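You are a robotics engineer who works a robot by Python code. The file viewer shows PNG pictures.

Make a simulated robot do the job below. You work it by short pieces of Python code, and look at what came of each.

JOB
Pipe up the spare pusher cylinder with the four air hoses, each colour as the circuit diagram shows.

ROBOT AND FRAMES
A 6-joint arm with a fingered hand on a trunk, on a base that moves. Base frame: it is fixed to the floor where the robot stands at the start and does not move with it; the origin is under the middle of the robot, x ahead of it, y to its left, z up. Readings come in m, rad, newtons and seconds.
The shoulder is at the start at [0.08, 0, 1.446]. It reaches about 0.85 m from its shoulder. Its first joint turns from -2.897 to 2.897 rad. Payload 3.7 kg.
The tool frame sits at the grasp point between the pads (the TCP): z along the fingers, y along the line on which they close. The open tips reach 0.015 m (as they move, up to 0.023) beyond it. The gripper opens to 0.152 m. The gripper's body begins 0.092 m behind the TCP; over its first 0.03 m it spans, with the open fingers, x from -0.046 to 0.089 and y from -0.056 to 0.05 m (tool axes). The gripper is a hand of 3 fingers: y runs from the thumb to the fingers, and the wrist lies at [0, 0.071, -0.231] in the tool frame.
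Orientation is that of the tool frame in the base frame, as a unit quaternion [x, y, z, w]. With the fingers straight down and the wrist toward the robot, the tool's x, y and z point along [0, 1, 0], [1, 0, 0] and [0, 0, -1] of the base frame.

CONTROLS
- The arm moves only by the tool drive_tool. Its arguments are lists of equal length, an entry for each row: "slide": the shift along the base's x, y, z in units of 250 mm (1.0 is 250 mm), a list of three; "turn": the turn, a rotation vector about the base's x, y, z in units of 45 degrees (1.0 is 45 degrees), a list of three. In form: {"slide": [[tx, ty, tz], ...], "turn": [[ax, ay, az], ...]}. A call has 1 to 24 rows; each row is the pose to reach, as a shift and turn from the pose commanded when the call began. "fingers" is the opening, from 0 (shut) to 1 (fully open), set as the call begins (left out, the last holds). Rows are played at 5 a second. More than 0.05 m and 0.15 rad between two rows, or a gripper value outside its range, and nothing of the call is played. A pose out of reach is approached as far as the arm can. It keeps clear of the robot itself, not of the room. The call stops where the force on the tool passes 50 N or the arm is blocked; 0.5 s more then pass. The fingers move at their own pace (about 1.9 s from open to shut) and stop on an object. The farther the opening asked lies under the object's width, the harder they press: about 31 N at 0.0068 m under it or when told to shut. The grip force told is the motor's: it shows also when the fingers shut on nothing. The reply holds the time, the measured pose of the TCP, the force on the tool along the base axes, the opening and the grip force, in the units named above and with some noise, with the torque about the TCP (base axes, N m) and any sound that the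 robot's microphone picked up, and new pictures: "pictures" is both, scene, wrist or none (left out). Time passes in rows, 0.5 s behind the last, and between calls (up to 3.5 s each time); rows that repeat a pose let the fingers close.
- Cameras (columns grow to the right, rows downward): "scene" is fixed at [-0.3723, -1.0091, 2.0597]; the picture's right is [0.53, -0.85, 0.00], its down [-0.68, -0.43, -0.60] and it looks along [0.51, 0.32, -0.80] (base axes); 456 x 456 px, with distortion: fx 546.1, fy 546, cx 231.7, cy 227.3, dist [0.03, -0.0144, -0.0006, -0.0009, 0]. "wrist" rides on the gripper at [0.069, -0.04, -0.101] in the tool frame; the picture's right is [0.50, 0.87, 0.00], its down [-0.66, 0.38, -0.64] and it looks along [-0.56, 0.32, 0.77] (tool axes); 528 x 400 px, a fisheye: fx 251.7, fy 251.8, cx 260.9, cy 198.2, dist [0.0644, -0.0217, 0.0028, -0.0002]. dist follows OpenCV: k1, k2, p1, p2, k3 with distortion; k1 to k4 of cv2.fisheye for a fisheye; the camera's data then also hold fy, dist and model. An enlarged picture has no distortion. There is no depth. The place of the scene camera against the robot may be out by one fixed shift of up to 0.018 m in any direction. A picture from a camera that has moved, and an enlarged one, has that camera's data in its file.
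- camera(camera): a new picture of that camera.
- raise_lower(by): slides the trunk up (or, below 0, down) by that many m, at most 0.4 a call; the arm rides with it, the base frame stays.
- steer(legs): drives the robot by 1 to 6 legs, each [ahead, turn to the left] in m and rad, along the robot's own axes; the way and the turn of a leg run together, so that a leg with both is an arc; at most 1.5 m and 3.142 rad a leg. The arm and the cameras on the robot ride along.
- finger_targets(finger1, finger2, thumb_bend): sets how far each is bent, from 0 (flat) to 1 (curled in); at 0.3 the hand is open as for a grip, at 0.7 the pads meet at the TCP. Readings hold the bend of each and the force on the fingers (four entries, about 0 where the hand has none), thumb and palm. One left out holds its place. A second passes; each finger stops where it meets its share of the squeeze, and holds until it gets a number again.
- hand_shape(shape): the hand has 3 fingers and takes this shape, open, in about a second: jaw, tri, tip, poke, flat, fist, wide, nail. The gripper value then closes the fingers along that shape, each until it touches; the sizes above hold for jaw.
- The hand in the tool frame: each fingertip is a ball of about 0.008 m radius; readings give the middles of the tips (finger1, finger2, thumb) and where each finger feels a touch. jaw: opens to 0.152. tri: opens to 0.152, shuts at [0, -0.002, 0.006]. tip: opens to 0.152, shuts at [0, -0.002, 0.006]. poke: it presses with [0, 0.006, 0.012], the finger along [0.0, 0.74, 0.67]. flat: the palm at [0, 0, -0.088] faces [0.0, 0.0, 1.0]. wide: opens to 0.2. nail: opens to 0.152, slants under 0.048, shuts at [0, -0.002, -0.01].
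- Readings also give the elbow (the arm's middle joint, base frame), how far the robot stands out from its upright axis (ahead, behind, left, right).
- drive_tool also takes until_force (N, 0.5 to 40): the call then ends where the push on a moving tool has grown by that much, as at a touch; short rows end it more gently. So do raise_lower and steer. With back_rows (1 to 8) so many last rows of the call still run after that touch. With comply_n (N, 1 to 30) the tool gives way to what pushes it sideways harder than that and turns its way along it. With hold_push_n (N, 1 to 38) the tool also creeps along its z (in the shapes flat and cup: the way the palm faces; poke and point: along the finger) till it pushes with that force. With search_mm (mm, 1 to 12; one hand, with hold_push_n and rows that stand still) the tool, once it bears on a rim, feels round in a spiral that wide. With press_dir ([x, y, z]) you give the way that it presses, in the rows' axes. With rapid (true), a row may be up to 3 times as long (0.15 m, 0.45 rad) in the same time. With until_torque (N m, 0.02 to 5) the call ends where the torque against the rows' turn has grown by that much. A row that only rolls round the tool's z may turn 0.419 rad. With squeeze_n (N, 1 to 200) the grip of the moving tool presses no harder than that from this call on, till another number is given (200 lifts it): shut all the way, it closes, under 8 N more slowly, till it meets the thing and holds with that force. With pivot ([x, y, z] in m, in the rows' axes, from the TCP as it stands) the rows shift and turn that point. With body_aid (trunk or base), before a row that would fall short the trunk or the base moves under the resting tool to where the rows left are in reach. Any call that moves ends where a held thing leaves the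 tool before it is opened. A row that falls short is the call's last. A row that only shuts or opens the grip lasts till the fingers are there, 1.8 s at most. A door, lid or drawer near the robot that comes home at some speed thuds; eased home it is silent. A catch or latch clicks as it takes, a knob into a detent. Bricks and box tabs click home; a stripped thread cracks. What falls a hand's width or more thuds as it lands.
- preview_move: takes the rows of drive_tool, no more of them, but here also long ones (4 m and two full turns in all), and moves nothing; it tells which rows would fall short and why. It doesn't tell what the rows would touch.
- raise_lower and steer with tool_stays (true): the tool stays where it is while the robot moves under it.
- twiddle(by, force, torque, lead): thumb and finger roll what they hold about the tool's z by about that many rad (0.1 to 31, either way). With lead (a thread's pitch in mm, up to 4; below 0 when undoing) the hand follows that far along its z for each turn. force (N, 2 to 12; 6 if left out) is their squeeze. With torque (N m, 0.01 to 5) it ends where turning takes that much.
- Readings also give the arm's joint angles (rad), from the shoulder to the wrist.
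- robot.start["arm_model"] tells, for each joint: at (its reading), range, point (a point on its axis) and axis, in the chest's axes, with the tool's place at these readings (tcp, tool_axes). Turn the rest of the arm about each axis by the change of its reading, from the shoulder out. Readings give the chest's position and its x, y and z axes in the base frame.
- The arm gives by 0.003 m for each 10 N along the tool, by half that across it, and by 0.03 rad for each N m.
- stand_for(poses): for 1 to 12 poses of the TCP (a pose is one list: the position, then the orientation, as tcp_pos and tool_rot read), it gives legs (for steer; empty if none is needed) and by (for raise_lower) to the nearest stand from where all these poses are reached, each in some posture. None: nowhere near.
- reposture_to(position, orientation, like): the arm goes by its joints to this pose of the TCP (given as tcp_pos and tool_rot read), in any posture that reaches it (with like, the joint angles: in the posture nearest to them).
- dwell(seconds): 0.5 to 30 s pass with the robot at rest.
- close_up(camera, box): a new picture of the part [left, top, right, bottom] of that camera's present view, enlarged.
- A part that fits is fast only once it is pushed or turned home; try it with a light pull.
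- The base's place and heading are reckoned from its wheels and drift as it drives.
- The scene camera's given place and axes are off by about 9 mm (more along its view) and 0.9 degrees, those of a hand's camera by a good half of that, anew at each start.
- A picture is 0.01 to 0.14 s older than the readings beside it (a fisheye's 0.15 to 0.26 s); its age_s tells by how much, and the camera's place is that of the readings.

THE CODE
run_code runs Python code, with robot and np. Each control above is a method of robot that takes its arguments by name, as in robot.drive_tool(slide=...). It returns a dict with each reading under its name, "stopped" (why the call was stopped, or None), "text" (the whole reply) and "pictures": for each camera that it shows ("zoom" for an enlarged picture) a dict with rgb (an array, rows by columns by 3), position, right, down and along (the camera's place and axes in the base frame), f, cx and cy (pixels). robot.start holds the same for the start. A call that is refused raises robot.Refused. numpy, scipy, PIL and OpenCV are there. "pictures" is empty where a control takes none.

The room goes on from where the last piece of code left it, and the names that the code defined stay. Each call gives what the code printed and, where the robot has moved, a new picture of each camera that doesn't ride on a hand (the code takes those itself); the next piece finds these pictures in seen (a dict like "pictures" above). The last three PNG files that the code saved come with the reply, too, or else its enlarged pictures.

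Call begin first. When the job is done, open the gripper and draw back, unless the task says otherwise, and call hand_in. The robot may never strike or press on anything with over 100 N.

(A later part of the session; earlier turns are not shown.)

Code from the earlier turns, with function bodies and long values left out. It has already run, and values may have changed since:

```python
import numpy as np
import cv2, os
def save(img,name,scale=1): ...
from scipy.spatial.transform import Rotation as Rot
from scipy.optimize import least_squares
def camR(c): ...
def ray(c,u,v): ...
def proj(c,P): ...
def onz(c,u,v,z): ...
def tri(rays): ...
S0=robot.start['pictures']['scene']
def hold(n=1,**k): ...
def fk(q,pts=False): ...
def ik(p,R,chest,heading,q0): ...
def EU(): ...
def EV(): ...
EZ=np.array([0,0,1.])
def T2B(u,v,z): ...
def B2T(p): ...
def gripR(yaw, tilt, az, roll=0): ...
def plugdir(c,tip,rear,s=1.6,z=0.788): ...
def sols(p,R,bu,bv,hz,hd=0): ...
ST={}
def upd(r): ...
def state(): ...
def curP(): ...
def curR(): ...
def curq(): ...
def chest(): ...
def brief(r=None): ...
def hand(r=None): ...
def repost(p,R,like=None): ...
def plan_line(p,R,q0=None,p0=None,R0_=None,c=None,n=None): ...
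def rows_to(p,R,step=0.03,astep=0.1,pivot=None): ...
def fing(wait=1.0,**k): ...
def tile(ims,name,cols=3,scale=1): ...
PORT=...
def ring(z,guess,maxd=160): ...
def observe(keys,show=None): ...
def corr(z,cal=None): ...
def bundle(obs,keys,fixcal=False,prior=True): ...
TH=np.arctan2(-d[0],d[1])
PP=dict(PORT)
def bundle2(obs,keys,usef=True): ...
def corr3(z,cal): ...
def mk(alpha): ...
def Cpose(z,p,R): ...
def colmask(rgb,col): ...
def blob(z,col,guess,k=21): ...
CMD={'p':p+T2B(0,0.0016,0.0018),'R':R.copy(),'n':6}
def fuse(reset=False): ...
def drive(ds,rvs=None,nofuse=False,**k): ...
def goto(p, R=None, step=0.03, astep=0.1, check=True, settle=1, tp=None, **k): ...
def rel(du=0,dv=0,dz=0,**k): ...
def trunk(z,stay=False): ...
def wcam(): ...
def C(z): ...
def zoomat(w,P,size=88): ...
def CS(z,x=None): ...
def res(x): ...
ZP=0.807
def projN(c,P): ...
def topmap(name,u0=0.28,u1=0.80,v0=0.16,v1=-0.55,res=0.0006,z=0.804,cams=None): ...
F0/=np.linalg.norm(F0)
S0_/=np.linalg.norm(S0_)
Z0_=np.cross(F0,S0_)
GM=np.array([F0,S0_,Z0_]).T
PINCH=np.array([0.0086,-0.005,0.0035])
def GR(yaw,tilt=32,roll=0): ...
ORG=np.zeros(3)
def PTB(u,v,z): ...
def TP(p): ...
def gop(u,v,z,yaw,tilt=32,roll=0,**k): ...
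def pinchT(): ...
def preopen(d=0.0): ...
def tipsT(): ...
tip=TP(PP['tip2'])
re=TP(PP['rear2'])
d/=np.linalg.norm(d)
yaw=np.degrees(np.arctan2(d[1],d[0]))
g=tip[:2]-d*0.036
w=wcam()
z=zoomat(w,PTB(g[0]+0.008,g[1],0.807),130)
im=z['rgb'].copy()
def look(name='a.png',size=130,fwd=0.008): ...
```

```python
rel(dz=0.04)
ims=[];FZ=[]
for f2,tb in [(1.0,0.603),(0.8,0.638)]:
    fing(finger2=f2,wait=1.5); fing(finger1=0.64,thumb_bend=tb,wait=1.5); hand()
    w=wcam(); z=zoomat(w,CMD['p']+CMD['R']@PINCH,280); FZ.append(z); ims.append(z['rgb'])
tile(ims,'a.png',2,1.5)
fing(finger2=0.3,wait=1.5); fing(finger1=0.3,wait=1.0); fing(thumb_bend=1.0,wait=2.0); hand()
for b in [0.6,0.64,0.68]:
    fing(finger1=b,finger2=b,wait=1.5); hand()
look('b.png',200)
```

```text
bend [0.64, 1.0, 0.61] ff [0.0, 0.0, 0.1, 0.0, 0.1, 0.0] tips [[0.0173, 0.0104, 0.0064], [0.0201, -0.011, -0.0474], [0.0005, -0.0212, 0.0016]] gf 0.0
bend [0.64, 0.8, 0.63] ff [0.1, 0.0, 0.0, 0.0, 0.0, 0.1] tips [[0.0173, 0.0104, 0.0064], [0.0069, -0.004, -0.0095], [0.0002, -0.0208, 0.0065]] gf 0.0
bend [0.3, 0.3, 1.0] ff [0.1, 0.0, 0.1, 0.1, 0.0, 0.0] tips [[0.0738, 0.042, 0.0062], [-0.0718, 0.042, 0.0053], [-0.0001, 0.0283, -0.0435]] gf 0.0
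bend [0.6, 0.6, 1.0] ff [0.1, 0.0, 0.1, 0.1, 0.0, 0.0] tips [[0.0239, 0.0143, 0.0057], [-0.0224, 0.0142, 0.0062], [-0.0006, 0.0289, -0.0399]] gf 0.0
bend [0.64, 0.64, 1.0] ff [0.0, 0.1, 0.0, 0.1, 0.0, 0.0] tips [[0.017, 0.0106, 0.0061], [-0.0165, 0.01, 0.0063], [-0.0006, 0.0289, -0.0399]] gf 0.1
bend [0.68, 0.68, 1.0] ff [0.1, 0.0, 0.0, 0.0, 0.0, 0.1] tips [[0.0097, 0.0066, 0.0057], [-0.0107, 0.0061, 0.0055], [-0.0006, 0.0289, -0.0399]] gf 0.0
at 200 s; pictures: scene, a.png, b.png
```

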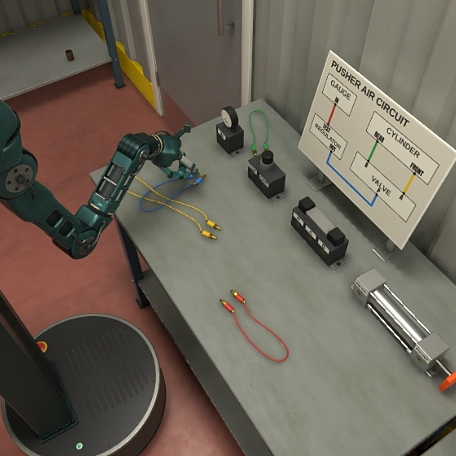

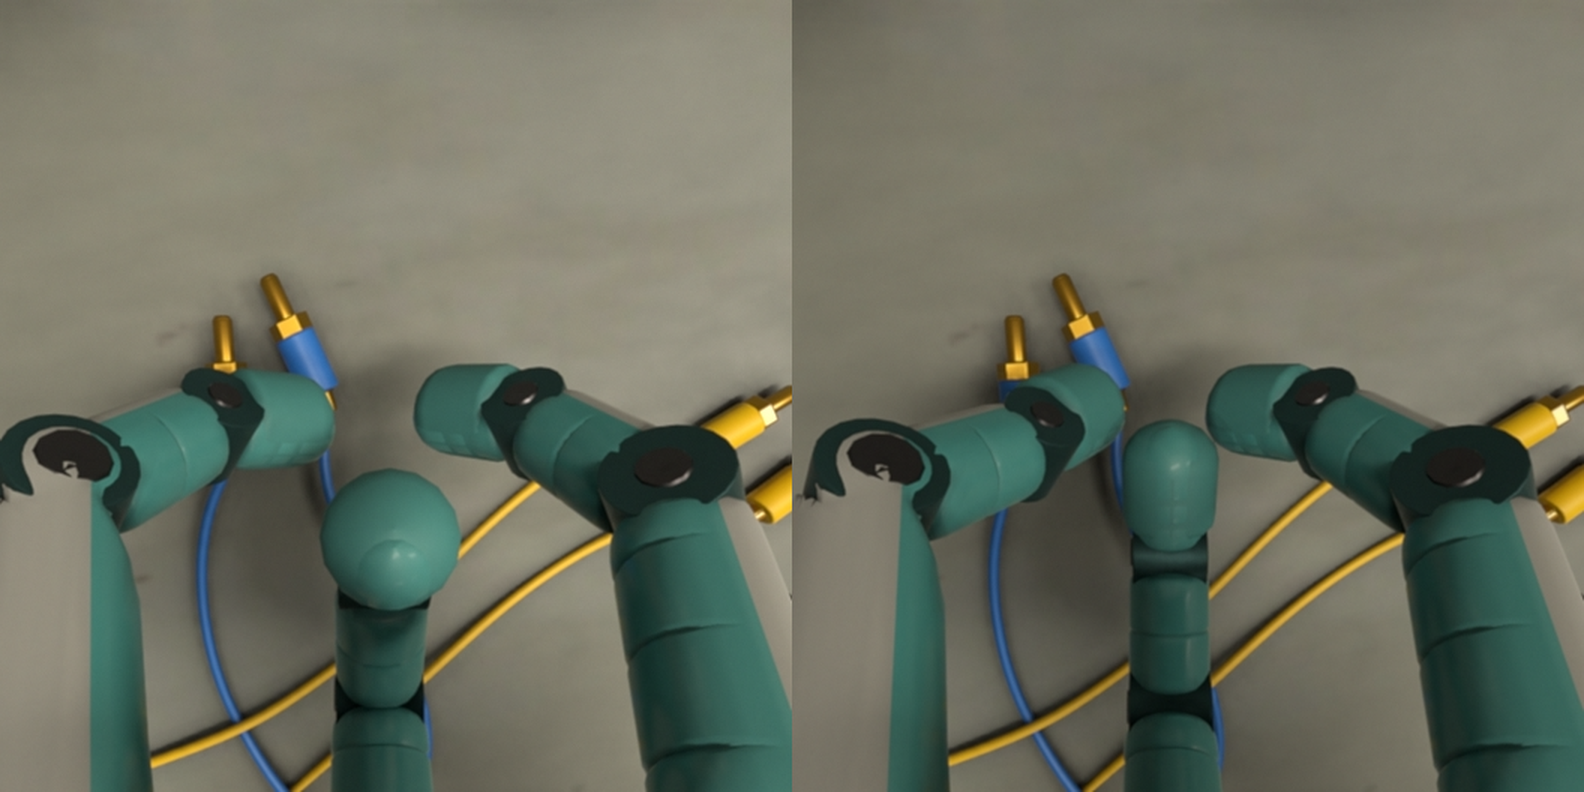

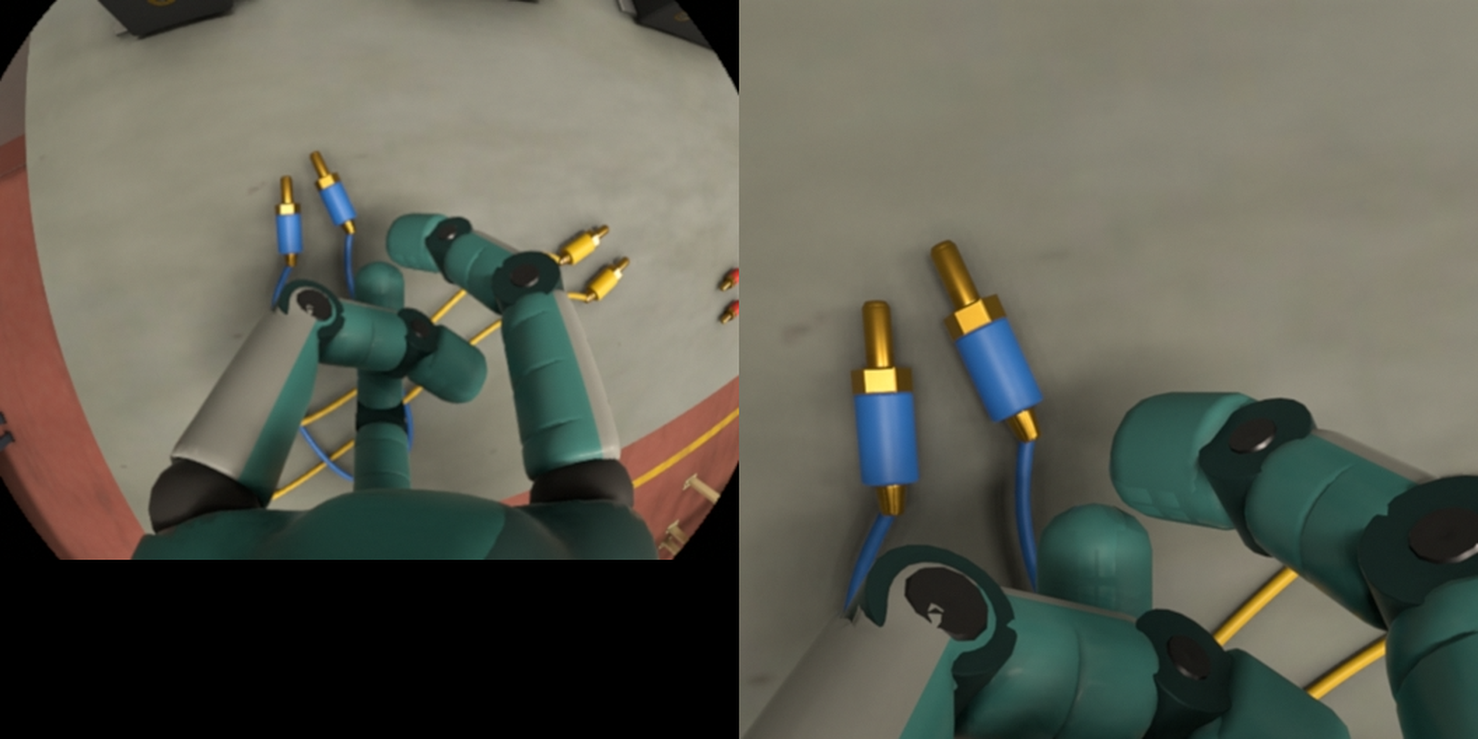

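```python
def toolray(z,u,v):
    o,d=ray(Cpose(z,z['Pt'],z['Rt']),u,v); return z['Rt'].T@(o-z['Pt']),z['Rt'].T@d
def infinger(z,u,v,az,off):
    o,d=toolray(z,u,v); e=np.array([np.cos(np.radians(az)),np.sin(np.radians(az)),0]); n=np.cross(EZ,e); n*=np.sign(n@o)
    P=o+d*((off-o@n)/(d@n)); return np.array([P@e,P[2]])
for nm,z,az,pp,tip in [('thumb curledmode',FZ[0],-90,[(72,454),(225,393)],(0.0212,0.0016)),('thumb normal',FZ[1],-90,[(886-792,453),(1047-792,412)],(0.0208,0.0065)),('f1',FZ[0],30,[(663,466),(520,391)],(0.0202,0.0064))]:
    a=infinger(z,pp[0][0]/1.5,pp[0][1]/1.5,az,0.0115); b=infinger(z,pp[1][0]/1.5,pp[1][1]/1.5,az,0.0105); t=np.array(tip)
    print(nm,'PIP',a,'DIP',b,'mid len/angle',np.linalg.norm(a-b),np.degrees(np.arctan2(*( (a-b)*[1,-1]))),'distal',np.linalg.norm(b-t),np.degrees(np.arctan2(*((b-t)*[1,-1]))))
fing(finger1=0.3,finger2=0.3,wait=1.5); fing(thumb_bend=0.3,wait=2); fing(finger1=0.64,finger2=0.64,thumb_bend=0.64,wait=1.5); hand()
# side view of the fingers from the scene camera
P=CMD['p']; u,v=proj(CS(S0),P)
z=robot.close_up(camera='scene',box=[float(u-38),float(v-45),float(u+38),float(v+31)])['pictures']['zoom']; save(z['rgb'],'a.png',2)
```

```text
thumb curledmode PIP [ 0.0574 -0.0436] DIP [ 0.0407 -0.0135] mid len/angle 0.03436263599606535 29.008377027972607 distal 0.024709701049334044 52.28189243689002
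thumb normal PIP [ 0.0551 -0.0419] DIP [ 0.0345 -0.0152] mid len/angle 0.033736201954020974 37.6056220187902 distal 0.025638738792504313 32.36842861593258
f1 PIP [ 0.0493 -0.0416] DIP [ 0.036  -0.0093] mid len/angle 0.03497133470622048 22.432220035453554 distal 0.022258313658450452 45.217045182545796
bend [0.64, 0.64, 0.64] ff [0.1, 0.0, 0.1, 0.0, 0.1, 0.0] tips [[0.0166, 0.0098, 0.0056], [-0.0183, 0.0098, 0.0057], [-0.0003, -0.0204, 0.0056]] gf 0.0
at 209 s; pictures: scene, a.png
```

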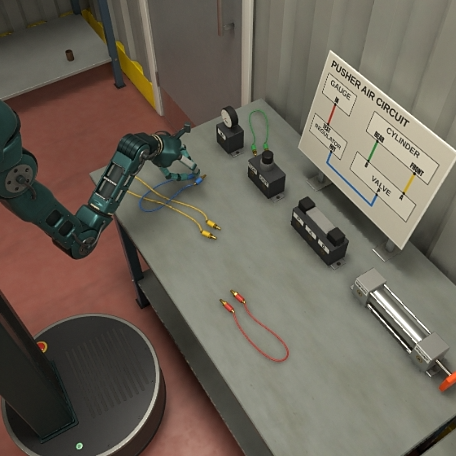

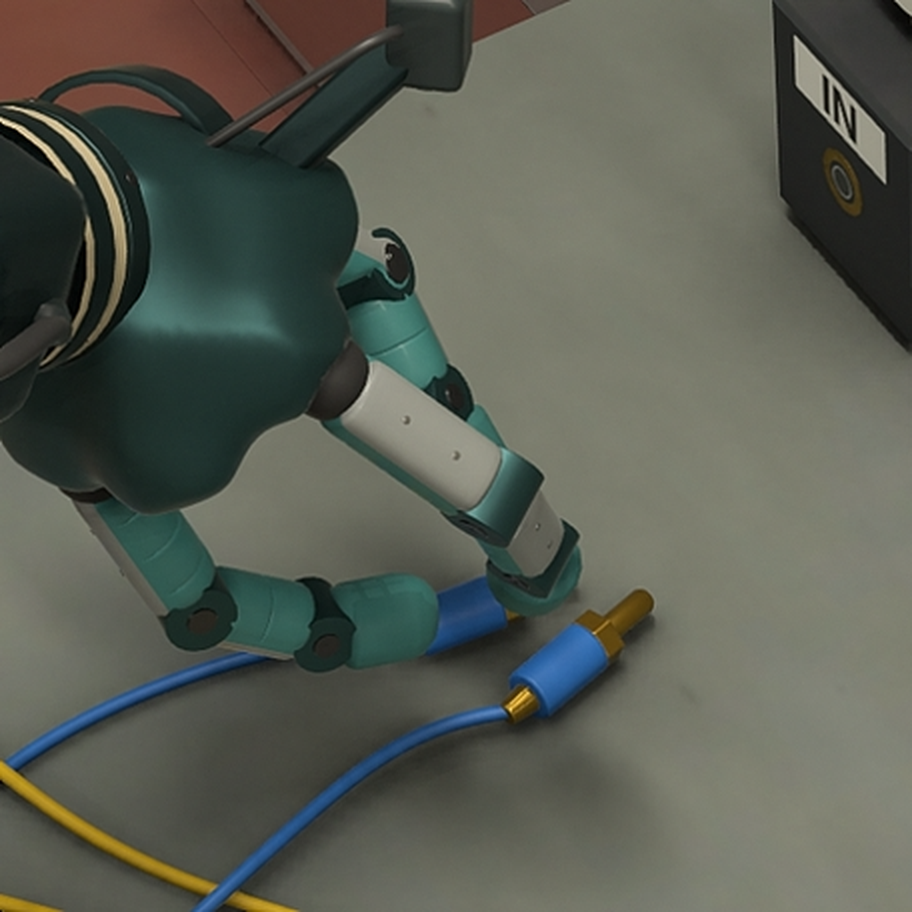

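```python
fing(finger1=0.6,thumb_bend=0.6,wait=0.5)
for b in [0.82,0.84,0.85,0.86,0.88,0.9]:
    fing(finger2=b,wait=1.5); print(b,ST['bend'],ST['fingertips'][1:])
for b in [0.84,0.2,0.0]:
    fing(finger2=b,wait=2.5); print(b,ST['bend'],ST['fingertips'][1:])
    P=CMD['p']; u,v=proj(CS(S0),P)
    if b==0.84:
        z=robot.close_up(camera='scene',box=[float(u-38),float(v-45),float(u+38),float(v+31)])['pictures']['zoom']; save(z['rgb'],'a.png',2); look('b.png',200)
```

```text
0.82 [0.6, 0.82, 0.6] [[0.0094, -0.0058, -0.0124], [0.0007, -0.0285, 0.0056]]
0.84 [0.6, 0.84, 0.6] [[0.0115, -0.007, -0.0164], [0.0007, -0.0285, 0.0056]]
0.85 [0.6, 0.85, 0.6] [[0.0124, -0.0076, -0.0184], [0.0007, -0.0285, 0.0056]]
0.86 [0.6, 0.86, 0.61] [[0.0126, -0.0079, -0.0202], [-0.0005, -0.02, 0.0005]]
0.88 [0.6, 0.88, 0.61] [[0.0147, -0.0089, -0.0239], [-0.0005, -0.02, 0.0005]]
0.9 [0.6, 0.9, 0.61] [[0.0164, -0.0089, -0.0284], [-0.0005, -0.02, 0.0005]]
0.84 [0.6, 0.84, 0.61] [[0.0114, -0.0069, -0.0166], [-0.0005, -0.02, 0.0005]]
0.2 [0.6, 0.19, 0.59] [[-0.0846, 0.0486, -0.0002], [-0.0005, -0.0284, 0.0062]]
0.0 [0.6, 0.05, 0.59] [[-0.0981, 0.0566, -0.0106], [-0.0005, -0.0284, 0.0062]]
at 236 s; pictures: scene, a.png, b.png
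```

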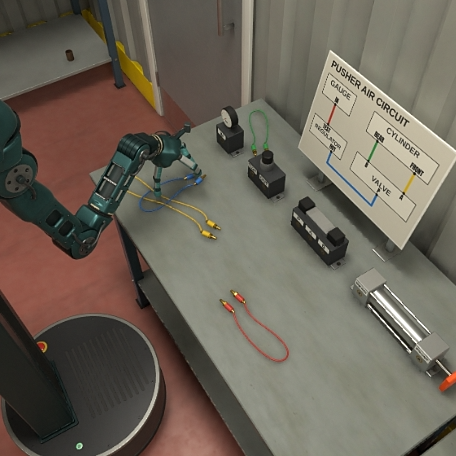

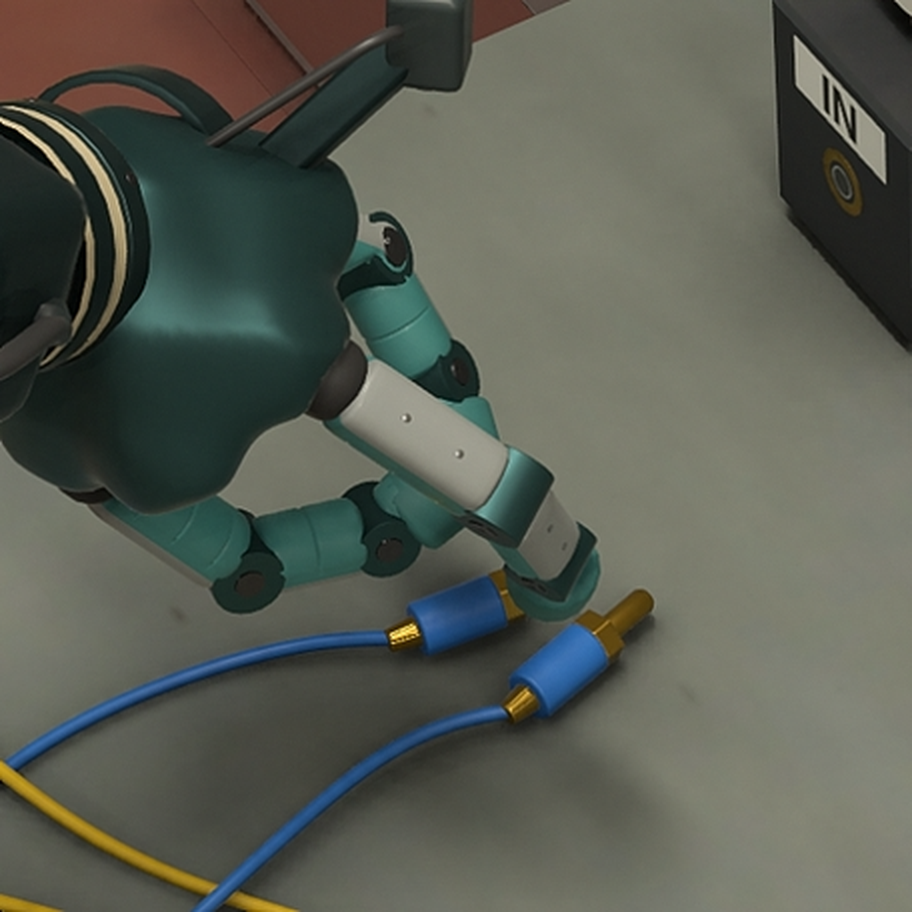

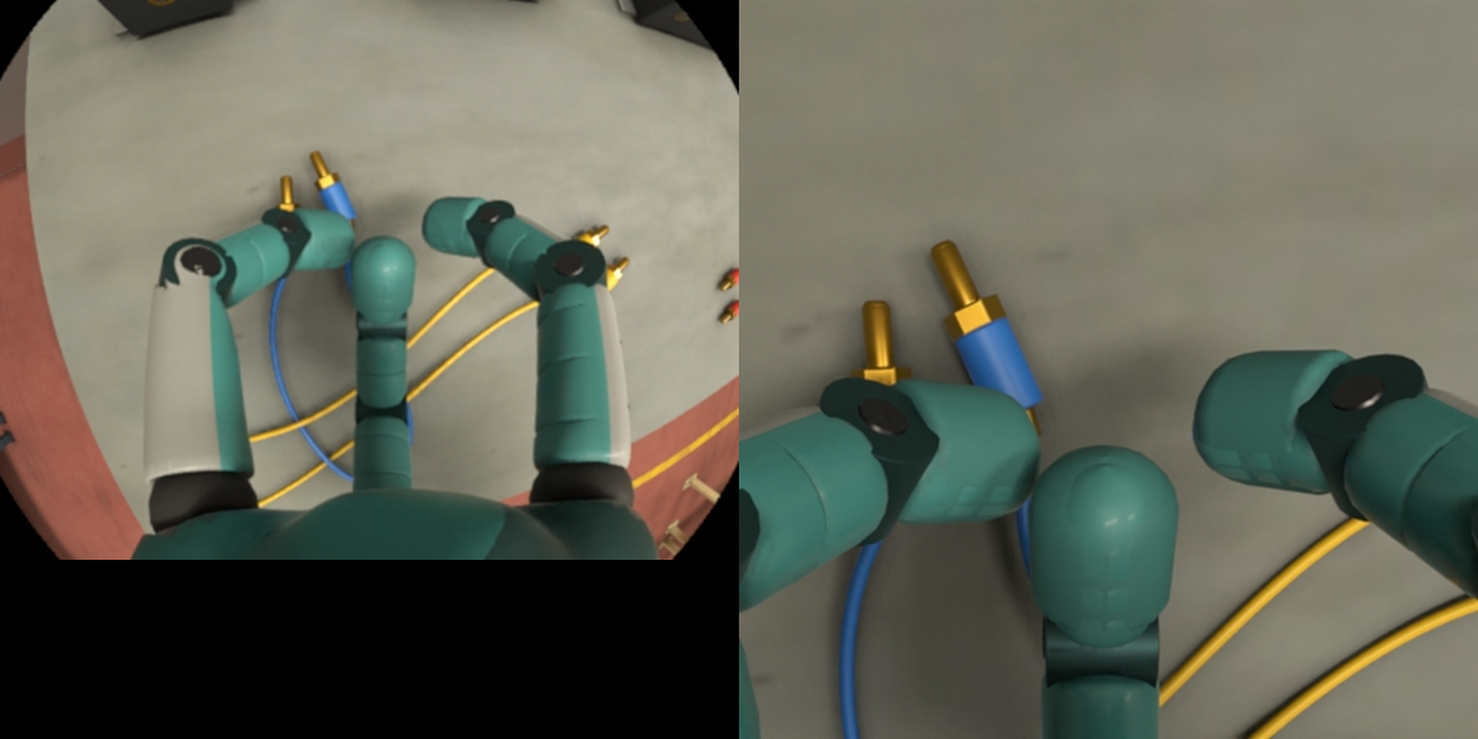

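```python
def sfinger(z,u,v,az,off):
    o,d=ray(CS(z),u,v); o=CMD['R'].T@(o-CMD['p']); d=CMD['R'].T@d
    e=np.array([np.cos(np.radians(az)),np.sin(np.radians(az)),0]); n=np.cross(EZ,e); n*=np.sign(n@o)
    P=o+d*((off-o@n)/(d@n)); return np.array([P@e,P[2]])
a0=sfinger(z,101,311.5,150,0.0115); b0=sfinger(z,164.5,322.5,150,0.0105); print(a0,b0)
a1=sfinger(z,123.5,291,150,0.0115)-a0+[0.0493,-0.0416]; b1=sfinger(z,195,275,150,0.0105)-b0+[0.036,-0.0093]; print('PIP',a1,'DIP',b1)
for t in (10,15,20,25,30):
    c,s_=np.cos(np.radians(t)),np.sin(np.radians(t))
    print(t,[(round(-((p[0]+0.01)*c+(0.006-p[1])*s_),4),round((0.006-p[1])*c-(p[0]+0.01)*s_,4)) for p in (a1,b1,(-0.0135,-0.0166))])
```

```text
[ 0.0522 -0.0442] [ 0.0373 -0.0113]
PIP [ 0.0345 -0.0418] DIP [ 0.0082 -0.0191]
10 [(np.float64(-0.0522), np.float64(0.0393)), (np.float64(-0.0223), np.float64(0.0215)), (np.float64(-0.0005), np.float64(0.0229))]
15 [(np.float64(-0.0554), np.float64(0.0347)), (np.float64(-0.0241), np.float64(0.0195)), (np.float64(-0.0025), np.float64(0.0227))]
20 [(np.float64(-0.0582), np.float64(0.0297)), (np.float64(-0.0257), np.float64(0.0174)), (np.float64(-0.0044), np.float64(0.0224))]
25 [(np.float64(-0.0606), np.float64(0.0245)), (np.float64(-0.0271), np.float64(0.015)), (np.float64(-0.0064), np.float64(0.022))]
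30 [(np.float64(-0.0625), np.float64(0.0191)), (np.float64(-0.0283), np.float64(0.0126)), (np.float64(-0.0083), np.float64(0.0213))]
at 236 s; pictures: none, as the robot has not moved
```

```python
S0_=np.array([0.5,0.866,0]); S0_-=F0*(S0_@F0); S0_/=np.linalg.norm(S0_); Z0_=np.cross(F0,S0_); GM=np.array([F0,S0_,Z0_]).T
PINCH=np.array([0.0086,-0.005,0.006]); TILT=25
def gop(u,v,z,yaw,tilt=None,roll=0,**k): return goto(PTB(u,v,z),GR(yaw,TILT if tilt is None else tilt,roll),tp=PINCH,**k)
def reach(u,v,z,yaw,bu,bv,hz,hd=0,tilt=None,seed=(0,0.2,0,1.8,0.3,-1.0,2.3)):
    R=GR(yaw,TILT if tilt is None else tilt); q,e=ik(PTB(u,v,z)-R@PINCH,R,PTB(bu,bv,hz),TH+np.radians(hd),seed)
    el=fk(q,True)[2][2][2]+hz
    return np.round(q,2),round(e,4),round(el,3)
fing(finger2=0.6,wait=1.5); fing(finger2=0.845,wait=1.0); hand(); print(TP(ST['chest position']))
for bv,hd in [(0.08,-25),(0.15,-25)]:
  for nm,a in dict(Y2=(0.50,-0.245,0.81,-65),Y2p=(0.42,-0.27,0.81,-75),B2=(0.58,-0.07,0.81,20),B2p=(0.48,-0.2,0.81,-55),Y1p=(0.62,0.05,0.81,-5),Y2q=(0.6,-0.12,0.81,-20),G=(0.81,-0.04,0.81,-60)).items():
    print(bv,nm,reach(*a,0.02,bv,1.27,hd))
```

```text
bend [0.6, 0.84, 0.6] ff [0.0, 0.1, 0.0, 0.0, 0.0, 0.0] tips [[0.0229, 0.0136, 0.0067], [0.0113, -0.006, -0.0163], [-0.0002, -0.0264, 0.0054]] gf 0.0
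[ 0.0177 -0.1956  1.2721]
0.08 Y2 (array([ 0.14,  0.17,  0.  ,  1.78,  0.17, -0.99,  2.49]), np.float64(0.0), np.float64(0.94))
0.08 Y2p (array([ 0.26,  0.04,  0.  ,  1.95,  0.12, -1.02,  2.55]), np.float64(0.0), np.float64(0.931))
0.08 B2 (array([ 0.1 ,  0.43,  0.  ,  1.39,  1.  , -1.75,  1.3 ]), np.float64(0.0), np.float64(0.975))
0.08 B2p (array([ 0.14,  0.05,  0.  ,  1.94,  0.33, -1.06,  2.32]), np.float64(0.0), np.float64(0.931))
0.08 Y1p (array([-0.32,  0.27,  0.  ,  1.64,  0.67, -1.18,  1.9 ]), np.float64(0.0), np.float64(0.951))
0.08 Y2q (array([ 0.02,  0.3 ,  0.  ,  1.59,  0.72, -1.22,  1.83]), np.float64(0.0), np.float64(0.955))
0.08 G (array([-0.38,  0.99,  0.  ,  0.34, -0.2 , -0.31,  3.  ]), np.float64(0.0429), np.float64(1.112))
0.15 Y2 (array([ 0.29,  0.29,  0.  ,  1.61,  0.33, -0.97,  2.31]), np.float64(0.0), np.float64(0.953))
0.15 Y2p (array([ 0.42,  0.18,  0.  ,  1.77,  0.27, -1.01,  2.38]), np.float64(0.0), np.float64(0.941))
0.15 B2 (array([ 0.22,  0.56,  0.  ,  1.16,  1.  , -1.8 ,  1.14]), np.float64(0.0), np.float64(1.0))
0.15 B2p (array([ 0.31,  0.17,  0.  ,  1.78,  0.48, -1.09,  2.14]), np.float64(0.0), np.float64(0.94))
0.15 Y1p (array([-0.14,  0.32,  0.  ,  1.58,  0.78, -1.28,  1.76]), np.float64(0.0), np.float64(0.956))
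0.15 Y2q (array([ 0.17,  0.41,  0.  ,  1.42,  0.81, -1.27,  1.68]), np.float64(0.0), np.float64(0.971))
0.15 G (array([-0.29,  1.01,  0.  ,  0.27, -0.24, -0.24,  3.  ]), np.float64(0.0399), np.float64(1.119))
at 240 s; pictures: scene
```

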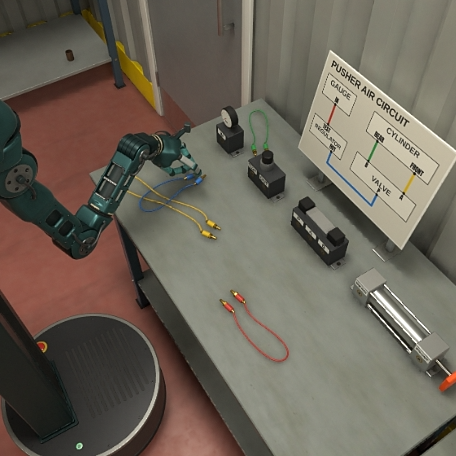

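```python
REF={k:TP(PORT[k]) for k in PORT}
for k in REF: REF[k][0]=0.7238
print(REF)
EU0,EV0=EU().copy(),EV().copy()
def basepose():
    x,y,h=ST['robot x, y, heading']; t=TP([x,y,0]); return t[0],t[1],np.degrees(h-TH)
def drive_base(u,v,hd,back=False):
    bu,bv,h=basepose(); d=np.hypot(u-bu,v-bv); a=np.degrees(np.arctan2(v-bv,u-bu))
    if back: a+=180; d=-d
    wrap=lambda x:(x+180)%360-180
    legs=[[0,np.radians(wrap(a-h))],[d,0],[0,np.radians(wrap(hd-a))]]
    r=upd(robot.steer(legs=[[float(x) for x in l] for l in legs])); fuse(True); brief(); print('base',np.round(basepose(),3)); return r
def regview(keys,maxd=200):
    w=wcam(); out=[]; ims=[]
    for k in keys:
        P=PTB(*REF[k]); u,v=proj(C(w),P)
        if not(25<u<503 and 15<v<385) or np.hypot(u-261,v-198)>270: continue
        z=zoomat(w,P); b=ring(C(z),P,maxd); im=z['rgb'].copy()
        if b: out.append((k,ray(C(z),*b[1][0]))); cv2.ellipse(im,b[1],(0,255,0),1)
        cv2.putText(im,k,(5,25),0,1,(255,0,0),2); ims.append(cv2.resize(im,(300,300)))
    return out,ims
def register(obs,fitth=True):
    global ORG,TH
    c=np.mean([REF[k] for k,_ in obs],axis=0); c[2]=0; cB=PTB(*c)
    def world(x,k):
        th=TH+x[2]; Rz=Rot.from_euler('z',th).as_matrix(); return cB+T2B(x[0],x[1],0)+Rz@(REF[k]-c)
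    def res(x): return np.r_[np.concatenate([np.cross(world(x,k)-o,d)/0.001 for k,(o,d) in obs]),x[2]/(0.02 if fitth else 1e-6)]
    s=least_squares(res,np.zeros(3),loss='soft_l1'); x=s.x
    cB2=cB+T2B(x[0],x[1],0); TH=TH+x[2]; ORG=cB2-T2B(*c)
    print('registered',x,'res',[(k,round(float(e),1)) for (k,_),e in zip(obs,np.linalg.norm(s.fun[:-1].reshape(-1,3),axis=1))],'base',np.round(basepose(),3))
gop(0.54,-0.15,0.98,0)
drive_base(0.015,0.08,-25)
gop(0.60,-0.09,0.93,-15,40); brief()
o,ims=regview(['IN','TEST','OUT','P']); tile(ims,'a.png',4)
```

```text
{'IN': array([0.7238, 0.0096, 0.84  ]), 'TEST': array([ 0.7238, -0.16  ,  0.84  ]), 'OUT': array([ 0.7238, -0.2196,  0.84  ]), 'P': array([ 0.7238, -0.3846,  0.8411]), 'A': array([ 0.7238, -0.4385,  0.8424]), 'B': array([ 0.7238, -0.4924,  0.8429]), 'REAR': array([ 0.7238, -0.6442,  0.8418]), 'FRONT': array([ 0.7238, -0.855 ,  0.8422])}
t 252.5 tcpT [ 0.5169 -0.0765  0.9801] F [-0.16, -0.19, 0.24] q [-0.003, 0.337, 0.0, 2.309, 0.632, -1.778, 2.34] stop None chestz 1.2709
base [  0.023   0.071 -24.521]
t 253.6 tcpT [ 0.5895 -0.0868  0.9282] F [-0.16, -0.19, 0.24] q [0.002, 0.222, 0.0, 2.026, 0.764, -1.311, 1.871] stop None chestz 1.2709
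at 254 s; pictures: scene, a.png
```

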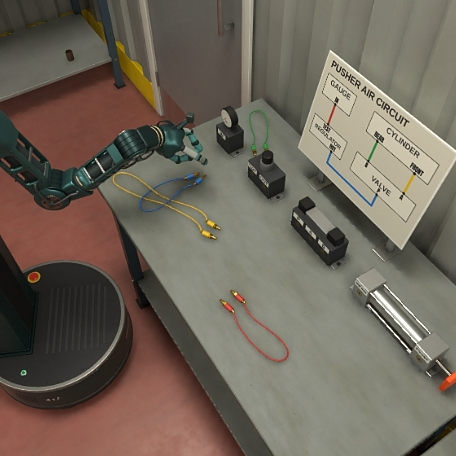

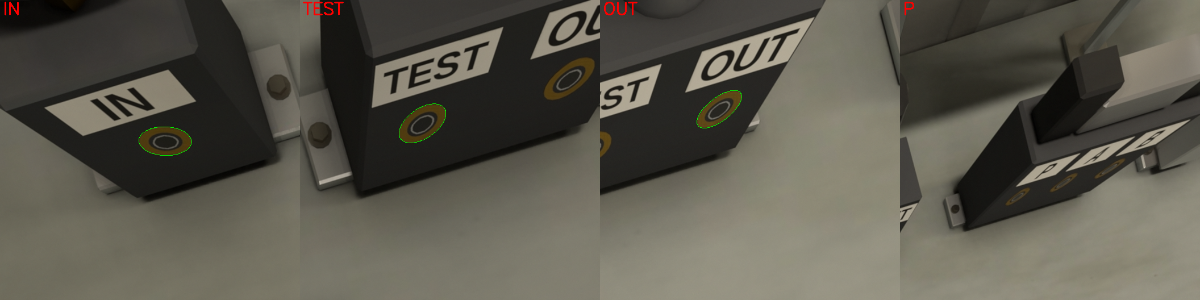

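```python
register(o)
def rectify(c,cen,half=0.045,res=0.0002,z=ZP):
    n=int(2*half/res); us=cen[0]+half-np.arange(n)*res; vs=cen[1]+half-np.arange(n)*res; V,U=np.meshgrid(vs,us)
    P=ORG+U[...,None]*EU()+V[...,None]*EV()+z*EZ
    X,Y=projN(c,P); return cv2.remap(c['rgb'],X,Y,cv2.INTER_LINEAR),(lambda x,y:np.array([cen[0]+half-y*res,cen[1]+half-x*res]))
def disc(d,res): k=int(d/res)|1; return cv2.getStructuringElement(cv2.MORPH_ELLIPSE,(k,k))
def plugmask(im):
    hsv=cv2.cvtColor(cv2.GaussianBlur(im,(0,0),1.0),cv2.COLOR_RGB2HSV).astype(int); H,S,V=hsv[...,0],hsv[...,1],hsv[...,2]
    return ((S>95)&(V>28)&~((H>74)&(H<97))).astype(np.uint8)
def findplug(cen,yaw,size=150,z=ZP,zz=None):
    # cen: guess of the plug's middle; returns tip (u,v), yaw, picture
    if zz is None:
        w=wcam(); zz=zoomat(w,PTB(cen[0],cen[1],z),size)
    res=0.0002; im,f=rectify(C(zz),cen,0.045,res,z); m=plugmask(im)
    m=cv2.morphologyEx(m,cv2.MORPH_CLOSE,disc(0.002,res))
    cs,_=cv2.findContours(m,cv2.RETR_CCOMP,cv2.CHAIN_APPROX_NONE)
    for c in cs:
        if cv2.contourArea(c)<800: cv2.drawContours(m,[c],0,1,-1)
    m=cv2.morphologyEx(m,cv2.MORPH_OPEN,disc(0.0052,res))
    n,l,st,ce=cv2.connectedComponentsWithStats(m)
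    cand=[i for i in range(1,n) if st[i,4]*res*res>1.5e-4]
    i=min(cand,key=lambda i:np.linalg.norm(f(*ce[i])-np.array(cen[:2])))
    ys,xs=np.nonzero(l==i); P=f(xs,ys).T
    d=np.linalg.svd(P-P.mean(0),full_matrices=False)[2][0]
    if d@[np.cos(np.radians(yaw)),np.sin(np.radians(yaw))]<0: d=-d
    for it in range(3):
        nrm=np.array([-d[1],d[0]]); s=P@d; t=P@nrm; s1=s.max(); mids=[];wd=[]
        for a in list(np.arange(0.003,0.012,0.001))+list(np.arange(0.018,0.040,0.001)):
            k=np.abs(s1-a-s)<0.0004
            if k.sum()>10:
                wv=np.ptp(t[k]); exp=0.0068 if a<0.013 else 0.0147
                if abs(wv-exp)<0.002: mids.append((s1-a,(t[k].max()+t[k].min())/2)); wd.append(wv)
        mids=np.array(mids); pf=np.polyfit(mids[:,0],mids[:,1],1); tip=d*s1+nrm*np.polyval(pf,s1); d=d+nrm*pf[0]; d/=np.linalg.norm(d)
    tip=tip-d*0.0003
    g=lambda p:(int(round((cen[1]+0.045-p[1])/res)),int(round((cen[0]+0.045-p[0])/res)))
    cv2.line(im,g(tip),g(tip-d*0.052),(255,0,255),1); cv2.circle(im,g(tip-d*0.035),4,(255,0,255),1)
    print('plug tip',tip,'yaw %.1f'%np.degrees(np.arctan2(d[1],d[0])),'n',len(mids),'w %.4f'%np.median(wd[-8:]))
    return tip,np.degrees(np.arctan2(d[1],d[0])),im
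def dirv(yaw): return np.array([np.cos(np.radians(yaw)),np.sin(np.radians(yaw))])
def preopen(d=0.0): return fing(finger1=0.61-d,thumb_bend=0.61-d,wait=0.7)
preopen(0.03)
cen=np.array([0.499,-0.252]); a=cen-dirv(-65)*0.03
gop(a[0],a[1],0.90,-65); gop(a[0],a[1],0.85,-65); brief()
tip,yaw,im=findplug(cen,-65); tile([wcam()['rgb'],im],'a.png',2,1.4)
```

```text
registered [0.0169 0.0006 0.0263] res [('IN', 0.4), ('TEST', 0.4), ('OUT', 0.3)] base [  0.011   0.089 -26.029]
t 258.2 tcpT [ 0.4947 -0.2332  0.8502] F [0.03, -0.03, -0.04] q [0.112, 0.171, 0.0, 1.934, 0.152, -1.136, 2.527] stop None chestz 1.2709
plug tip [ 0.5117 -0.2764] yaw -63.4 n 31 w 0.0139
at 258 s; pictures: scene, a.png
```

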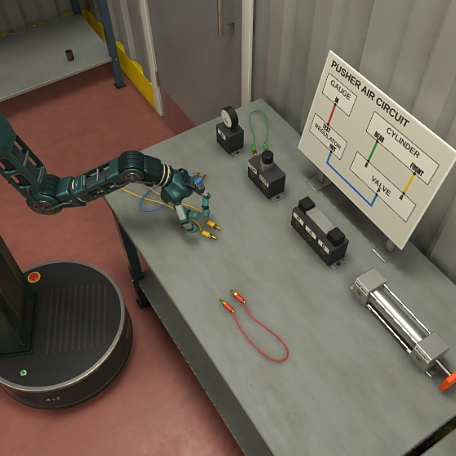

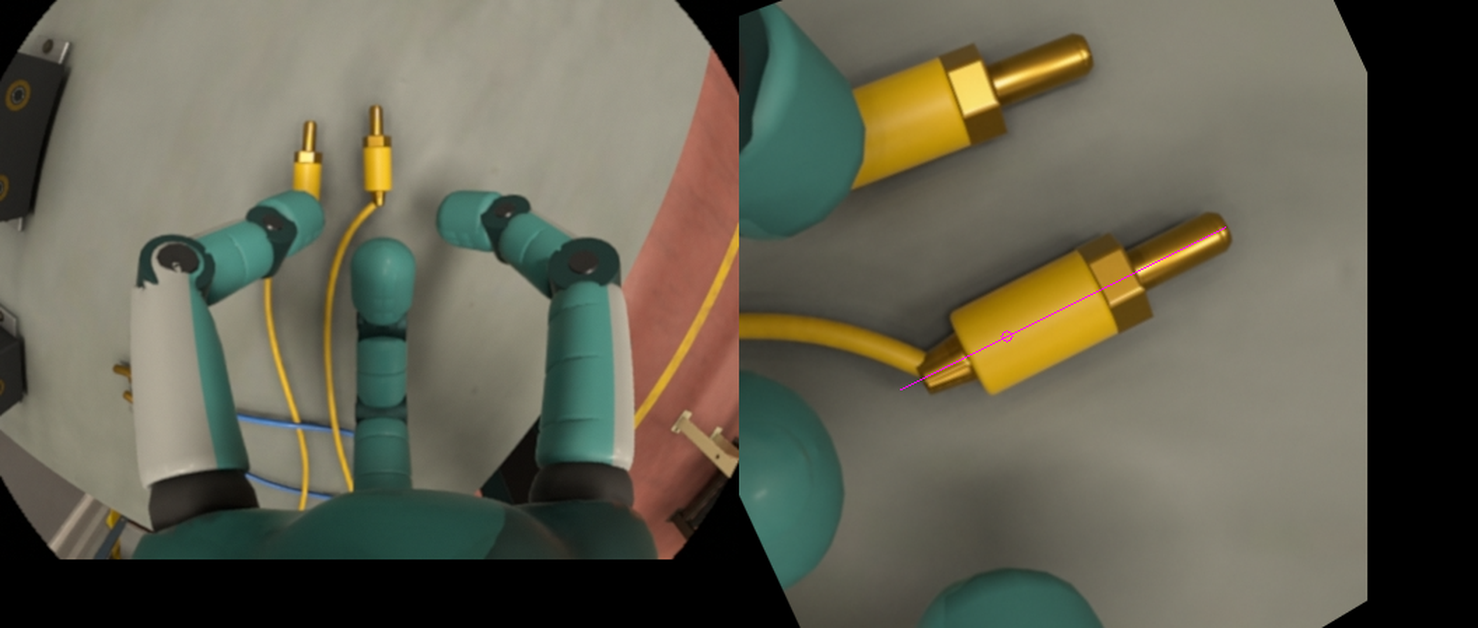

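```python
print(CMD['p'],curP(),ST['chest position'],ST['chest axes'])
ims=[]
for (du,dv,dz) in [(0,0,0),(0.03,0.0,0.0),(-0.03,-0.02,0),(0,0,-0.02)]:
    gop(a[0]+du,a[1]+dv,0.85+dz,-65)
    tip,yaw,im=findplug(cen,-65); ims.append(im)
tile(ims,'a.png',4)
```

```text
[ 0.3719 -0.4011  0.851 ] [ 0.3718 -0.4011  0.8502] [0.054, 0.0558, 1.2709] [[0.6709, -0.7416, -0.0001], [0.7416, 0.6709, 0.0], [0.0, -0.0001, 1.0]]
plug tip [ 0.5127 -0.2793] yaw -63.4 n 31 w 0.0148
plug tip [ 0.5196 -0.2787] yaw -63.3 n 31 w 0.0153
plug tip [ 0.5124 -0.2807] yaw -63.5 n 31 w 0.0149
plug tip [ 0.5124 -0.2796] yaw -63.3 n 31 w 0.0148
at 262 s; pictures: scene, a.png
```

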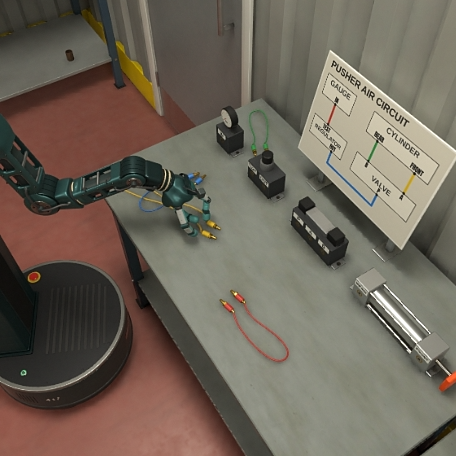

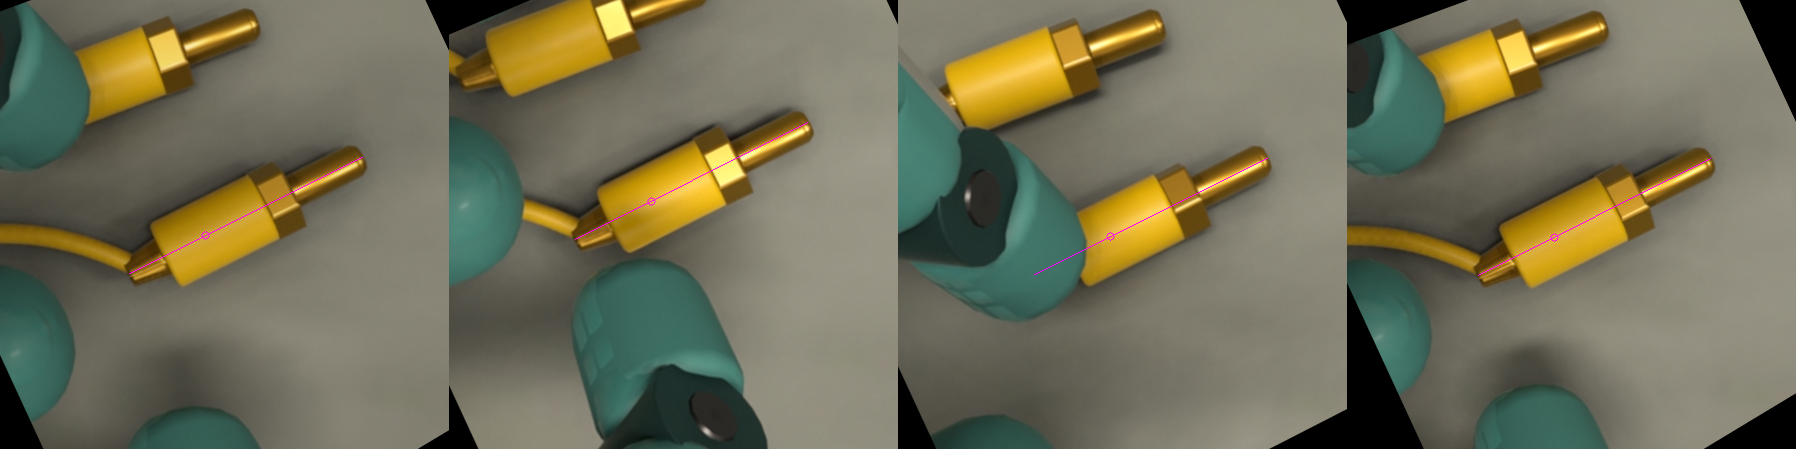

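```python
def wcam(wait=0.6):
    if wait: upd(robot.dwell(seconds=wait))
    w=robot.camera(camera='wrist')['pictures']['wrist']; w['Rt']=CMD['R'].copy(); w['Pt']=CMD['p'].copy(); return w
def touch():
    for l in ST['text'].split('\n'):
        if l.startswith('touch'): return l
def hand(r=None):
    r=r or ST; print('bend',r['bend'],'ff',r['finger forces'][:2],r['finger forces'][4],'f1',r['fingertips'][0],'th',r['fingertips'][2],'F',B2T(np.array(r.get('mean force',r['ft_force']))).round(1),touch())
tip,yaw,im=findplug(cen,-65)
g=tip-dirv(yaw)*0.033
preopen(0.0)
gop(g[0],g[1],0.825,yaw); gop(g[0],g[1],0.8112,yaw,step=0.002,until_force=2.5); state(); hand(); print(pinchT())
ims=[look('a.png')['rgb']]
for b in [0.63,0.64,0.65,0.66]:
    fing(finger1=b,thumb_bend=b,wait=0.5); hand()
    ims.append(look('a.png')['rgb'])
    if max(ST['finger forces'])>4: break
tile(ims,'a.png',3)
```

```text
plug tip [ 0.5122 -0.2797] yaw -63.4 n 31 w 0.0148
bend [0.61, 0.84, 0.61] ff [0.1, 0.0] 0.0 f1 [0.0224, 0.0133, 0.0062] th [-0.0001, -0.0252, 0.0057] F [ 0.3  0.1 -0.1] None
[ 0.4975 -0.2504  0.8111]
bend [0.63, 0.84, 0.63] ff [0.0, 0.1] 0.0 f1 [0.0188, 0.0105, 0.0056] th [0.0001, -0.0212, 0.0065] F [-0.3  0.2  0.3] None
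bend [0.64, 0.84, 0.64] ff [0.0, 0.0] 0.0 f1 [0.0172, 0.0098, 0.0068] th [-0.0002, -0.0201, 0.0067] F [ 0.3 -0.1 -0. ] None
bend [0.64, 0.84, 0.65] ff [0.0, 0.0] 0.4 f1 [0.0182, 0.0101, 0.0068] th [0.0, -0.0176, 0.0061] F [ 0.  -0.1  0.4] touch: [-, -, [-0.0051, -0.0185, 0.0147]]
bend [0.66, 0.84, 0.66] ff [8.7, 0.0] 4.1 f1 [0.0111, 0.0059, 0.0065] th [0.0, -0.0149, 0.0043] F [-0.8  0.3  2.6] touch: [[0.0095, 0.0067, 0.0123], -, [0.0017, -0.0101, 0.0065]]
at 277 s; pictures: scene, a.png
```

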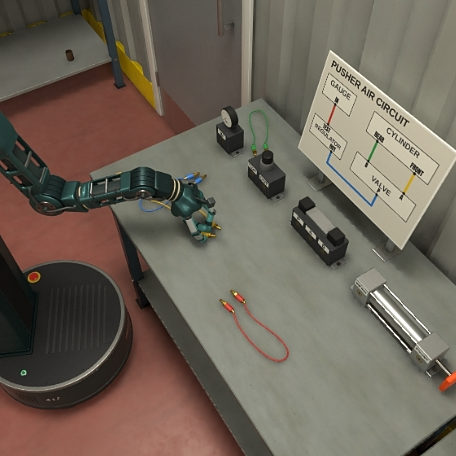

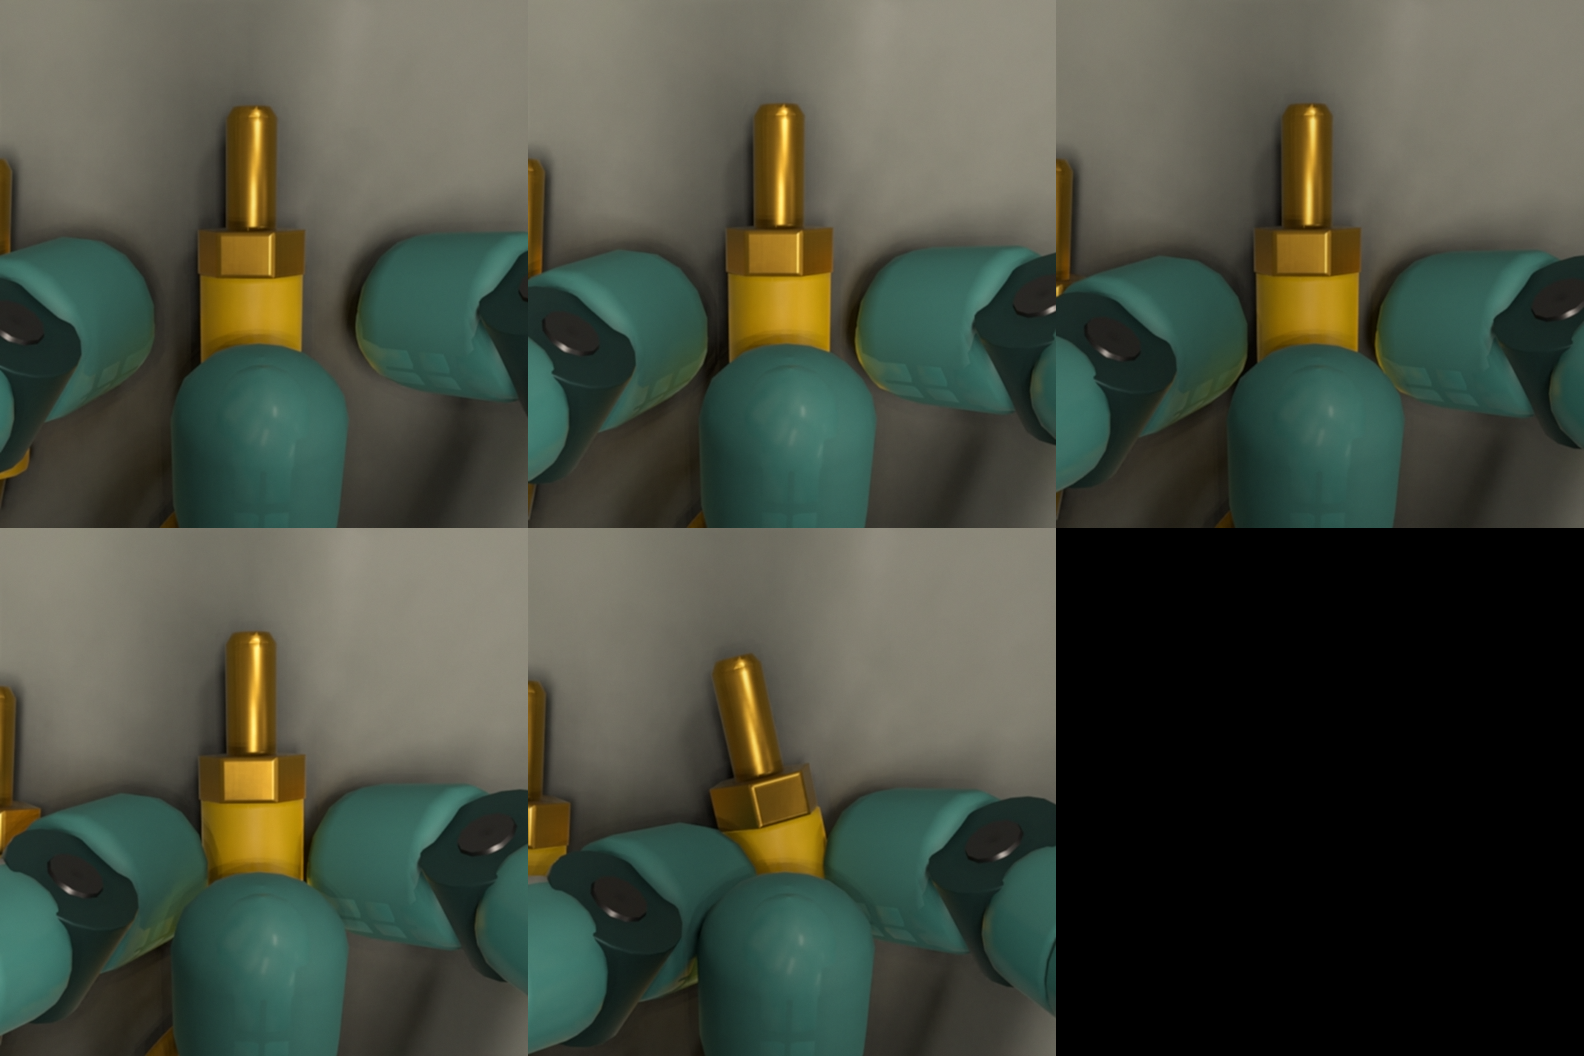

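```python
def toref(P):
    t=TP(P); return EU0*t[0]+EV0*t[1]+EZ*t[2]
def szoom(P,size=76):
    u,v=proj(CS(S0),toref(P)); h=size/2; u=np.clip(u,h,456-h); v=np.clip(v,h,456-h)
    return robot.close_up(camera='scene',box=[float(u-h),float(v-h),float(u+h),float(v+h)])['pictures']['zoom']
upd(robot.dwell(seconds=1.0)); hand()
z=szoom(CMD['p']+CMD['R']@PINCH,44); z2=look('b.png',200); save(z['rgb'],'a.png',2); hand()
```

```text
bend [0.65, 0.84, 0.66] ff [7.2, 0.0] 1.0 f1 [0.0132, 0.0081, 0.0089] th [-0.0005, -0.0146, 0.0064] F [-0.  -0.6  3.6] touch: [[0.0113, 0.0101, 0.0173], -, [0.0026, -0.009, 0.0088]]
bend [0.65, 0.84, 0.67] ff [2.1, 0.1] 2.4 f1 [0.0172, 0.01, 0.0049] th [-0.0003, -0.0105, 0.004] F [ 0.2 -1.   4. ] touch: [[0.012, 0.0064, 0.007], -, [0.004, -0.0063, 0.0066]]
at 280 s; pictures: scene, b.png, a.png
```

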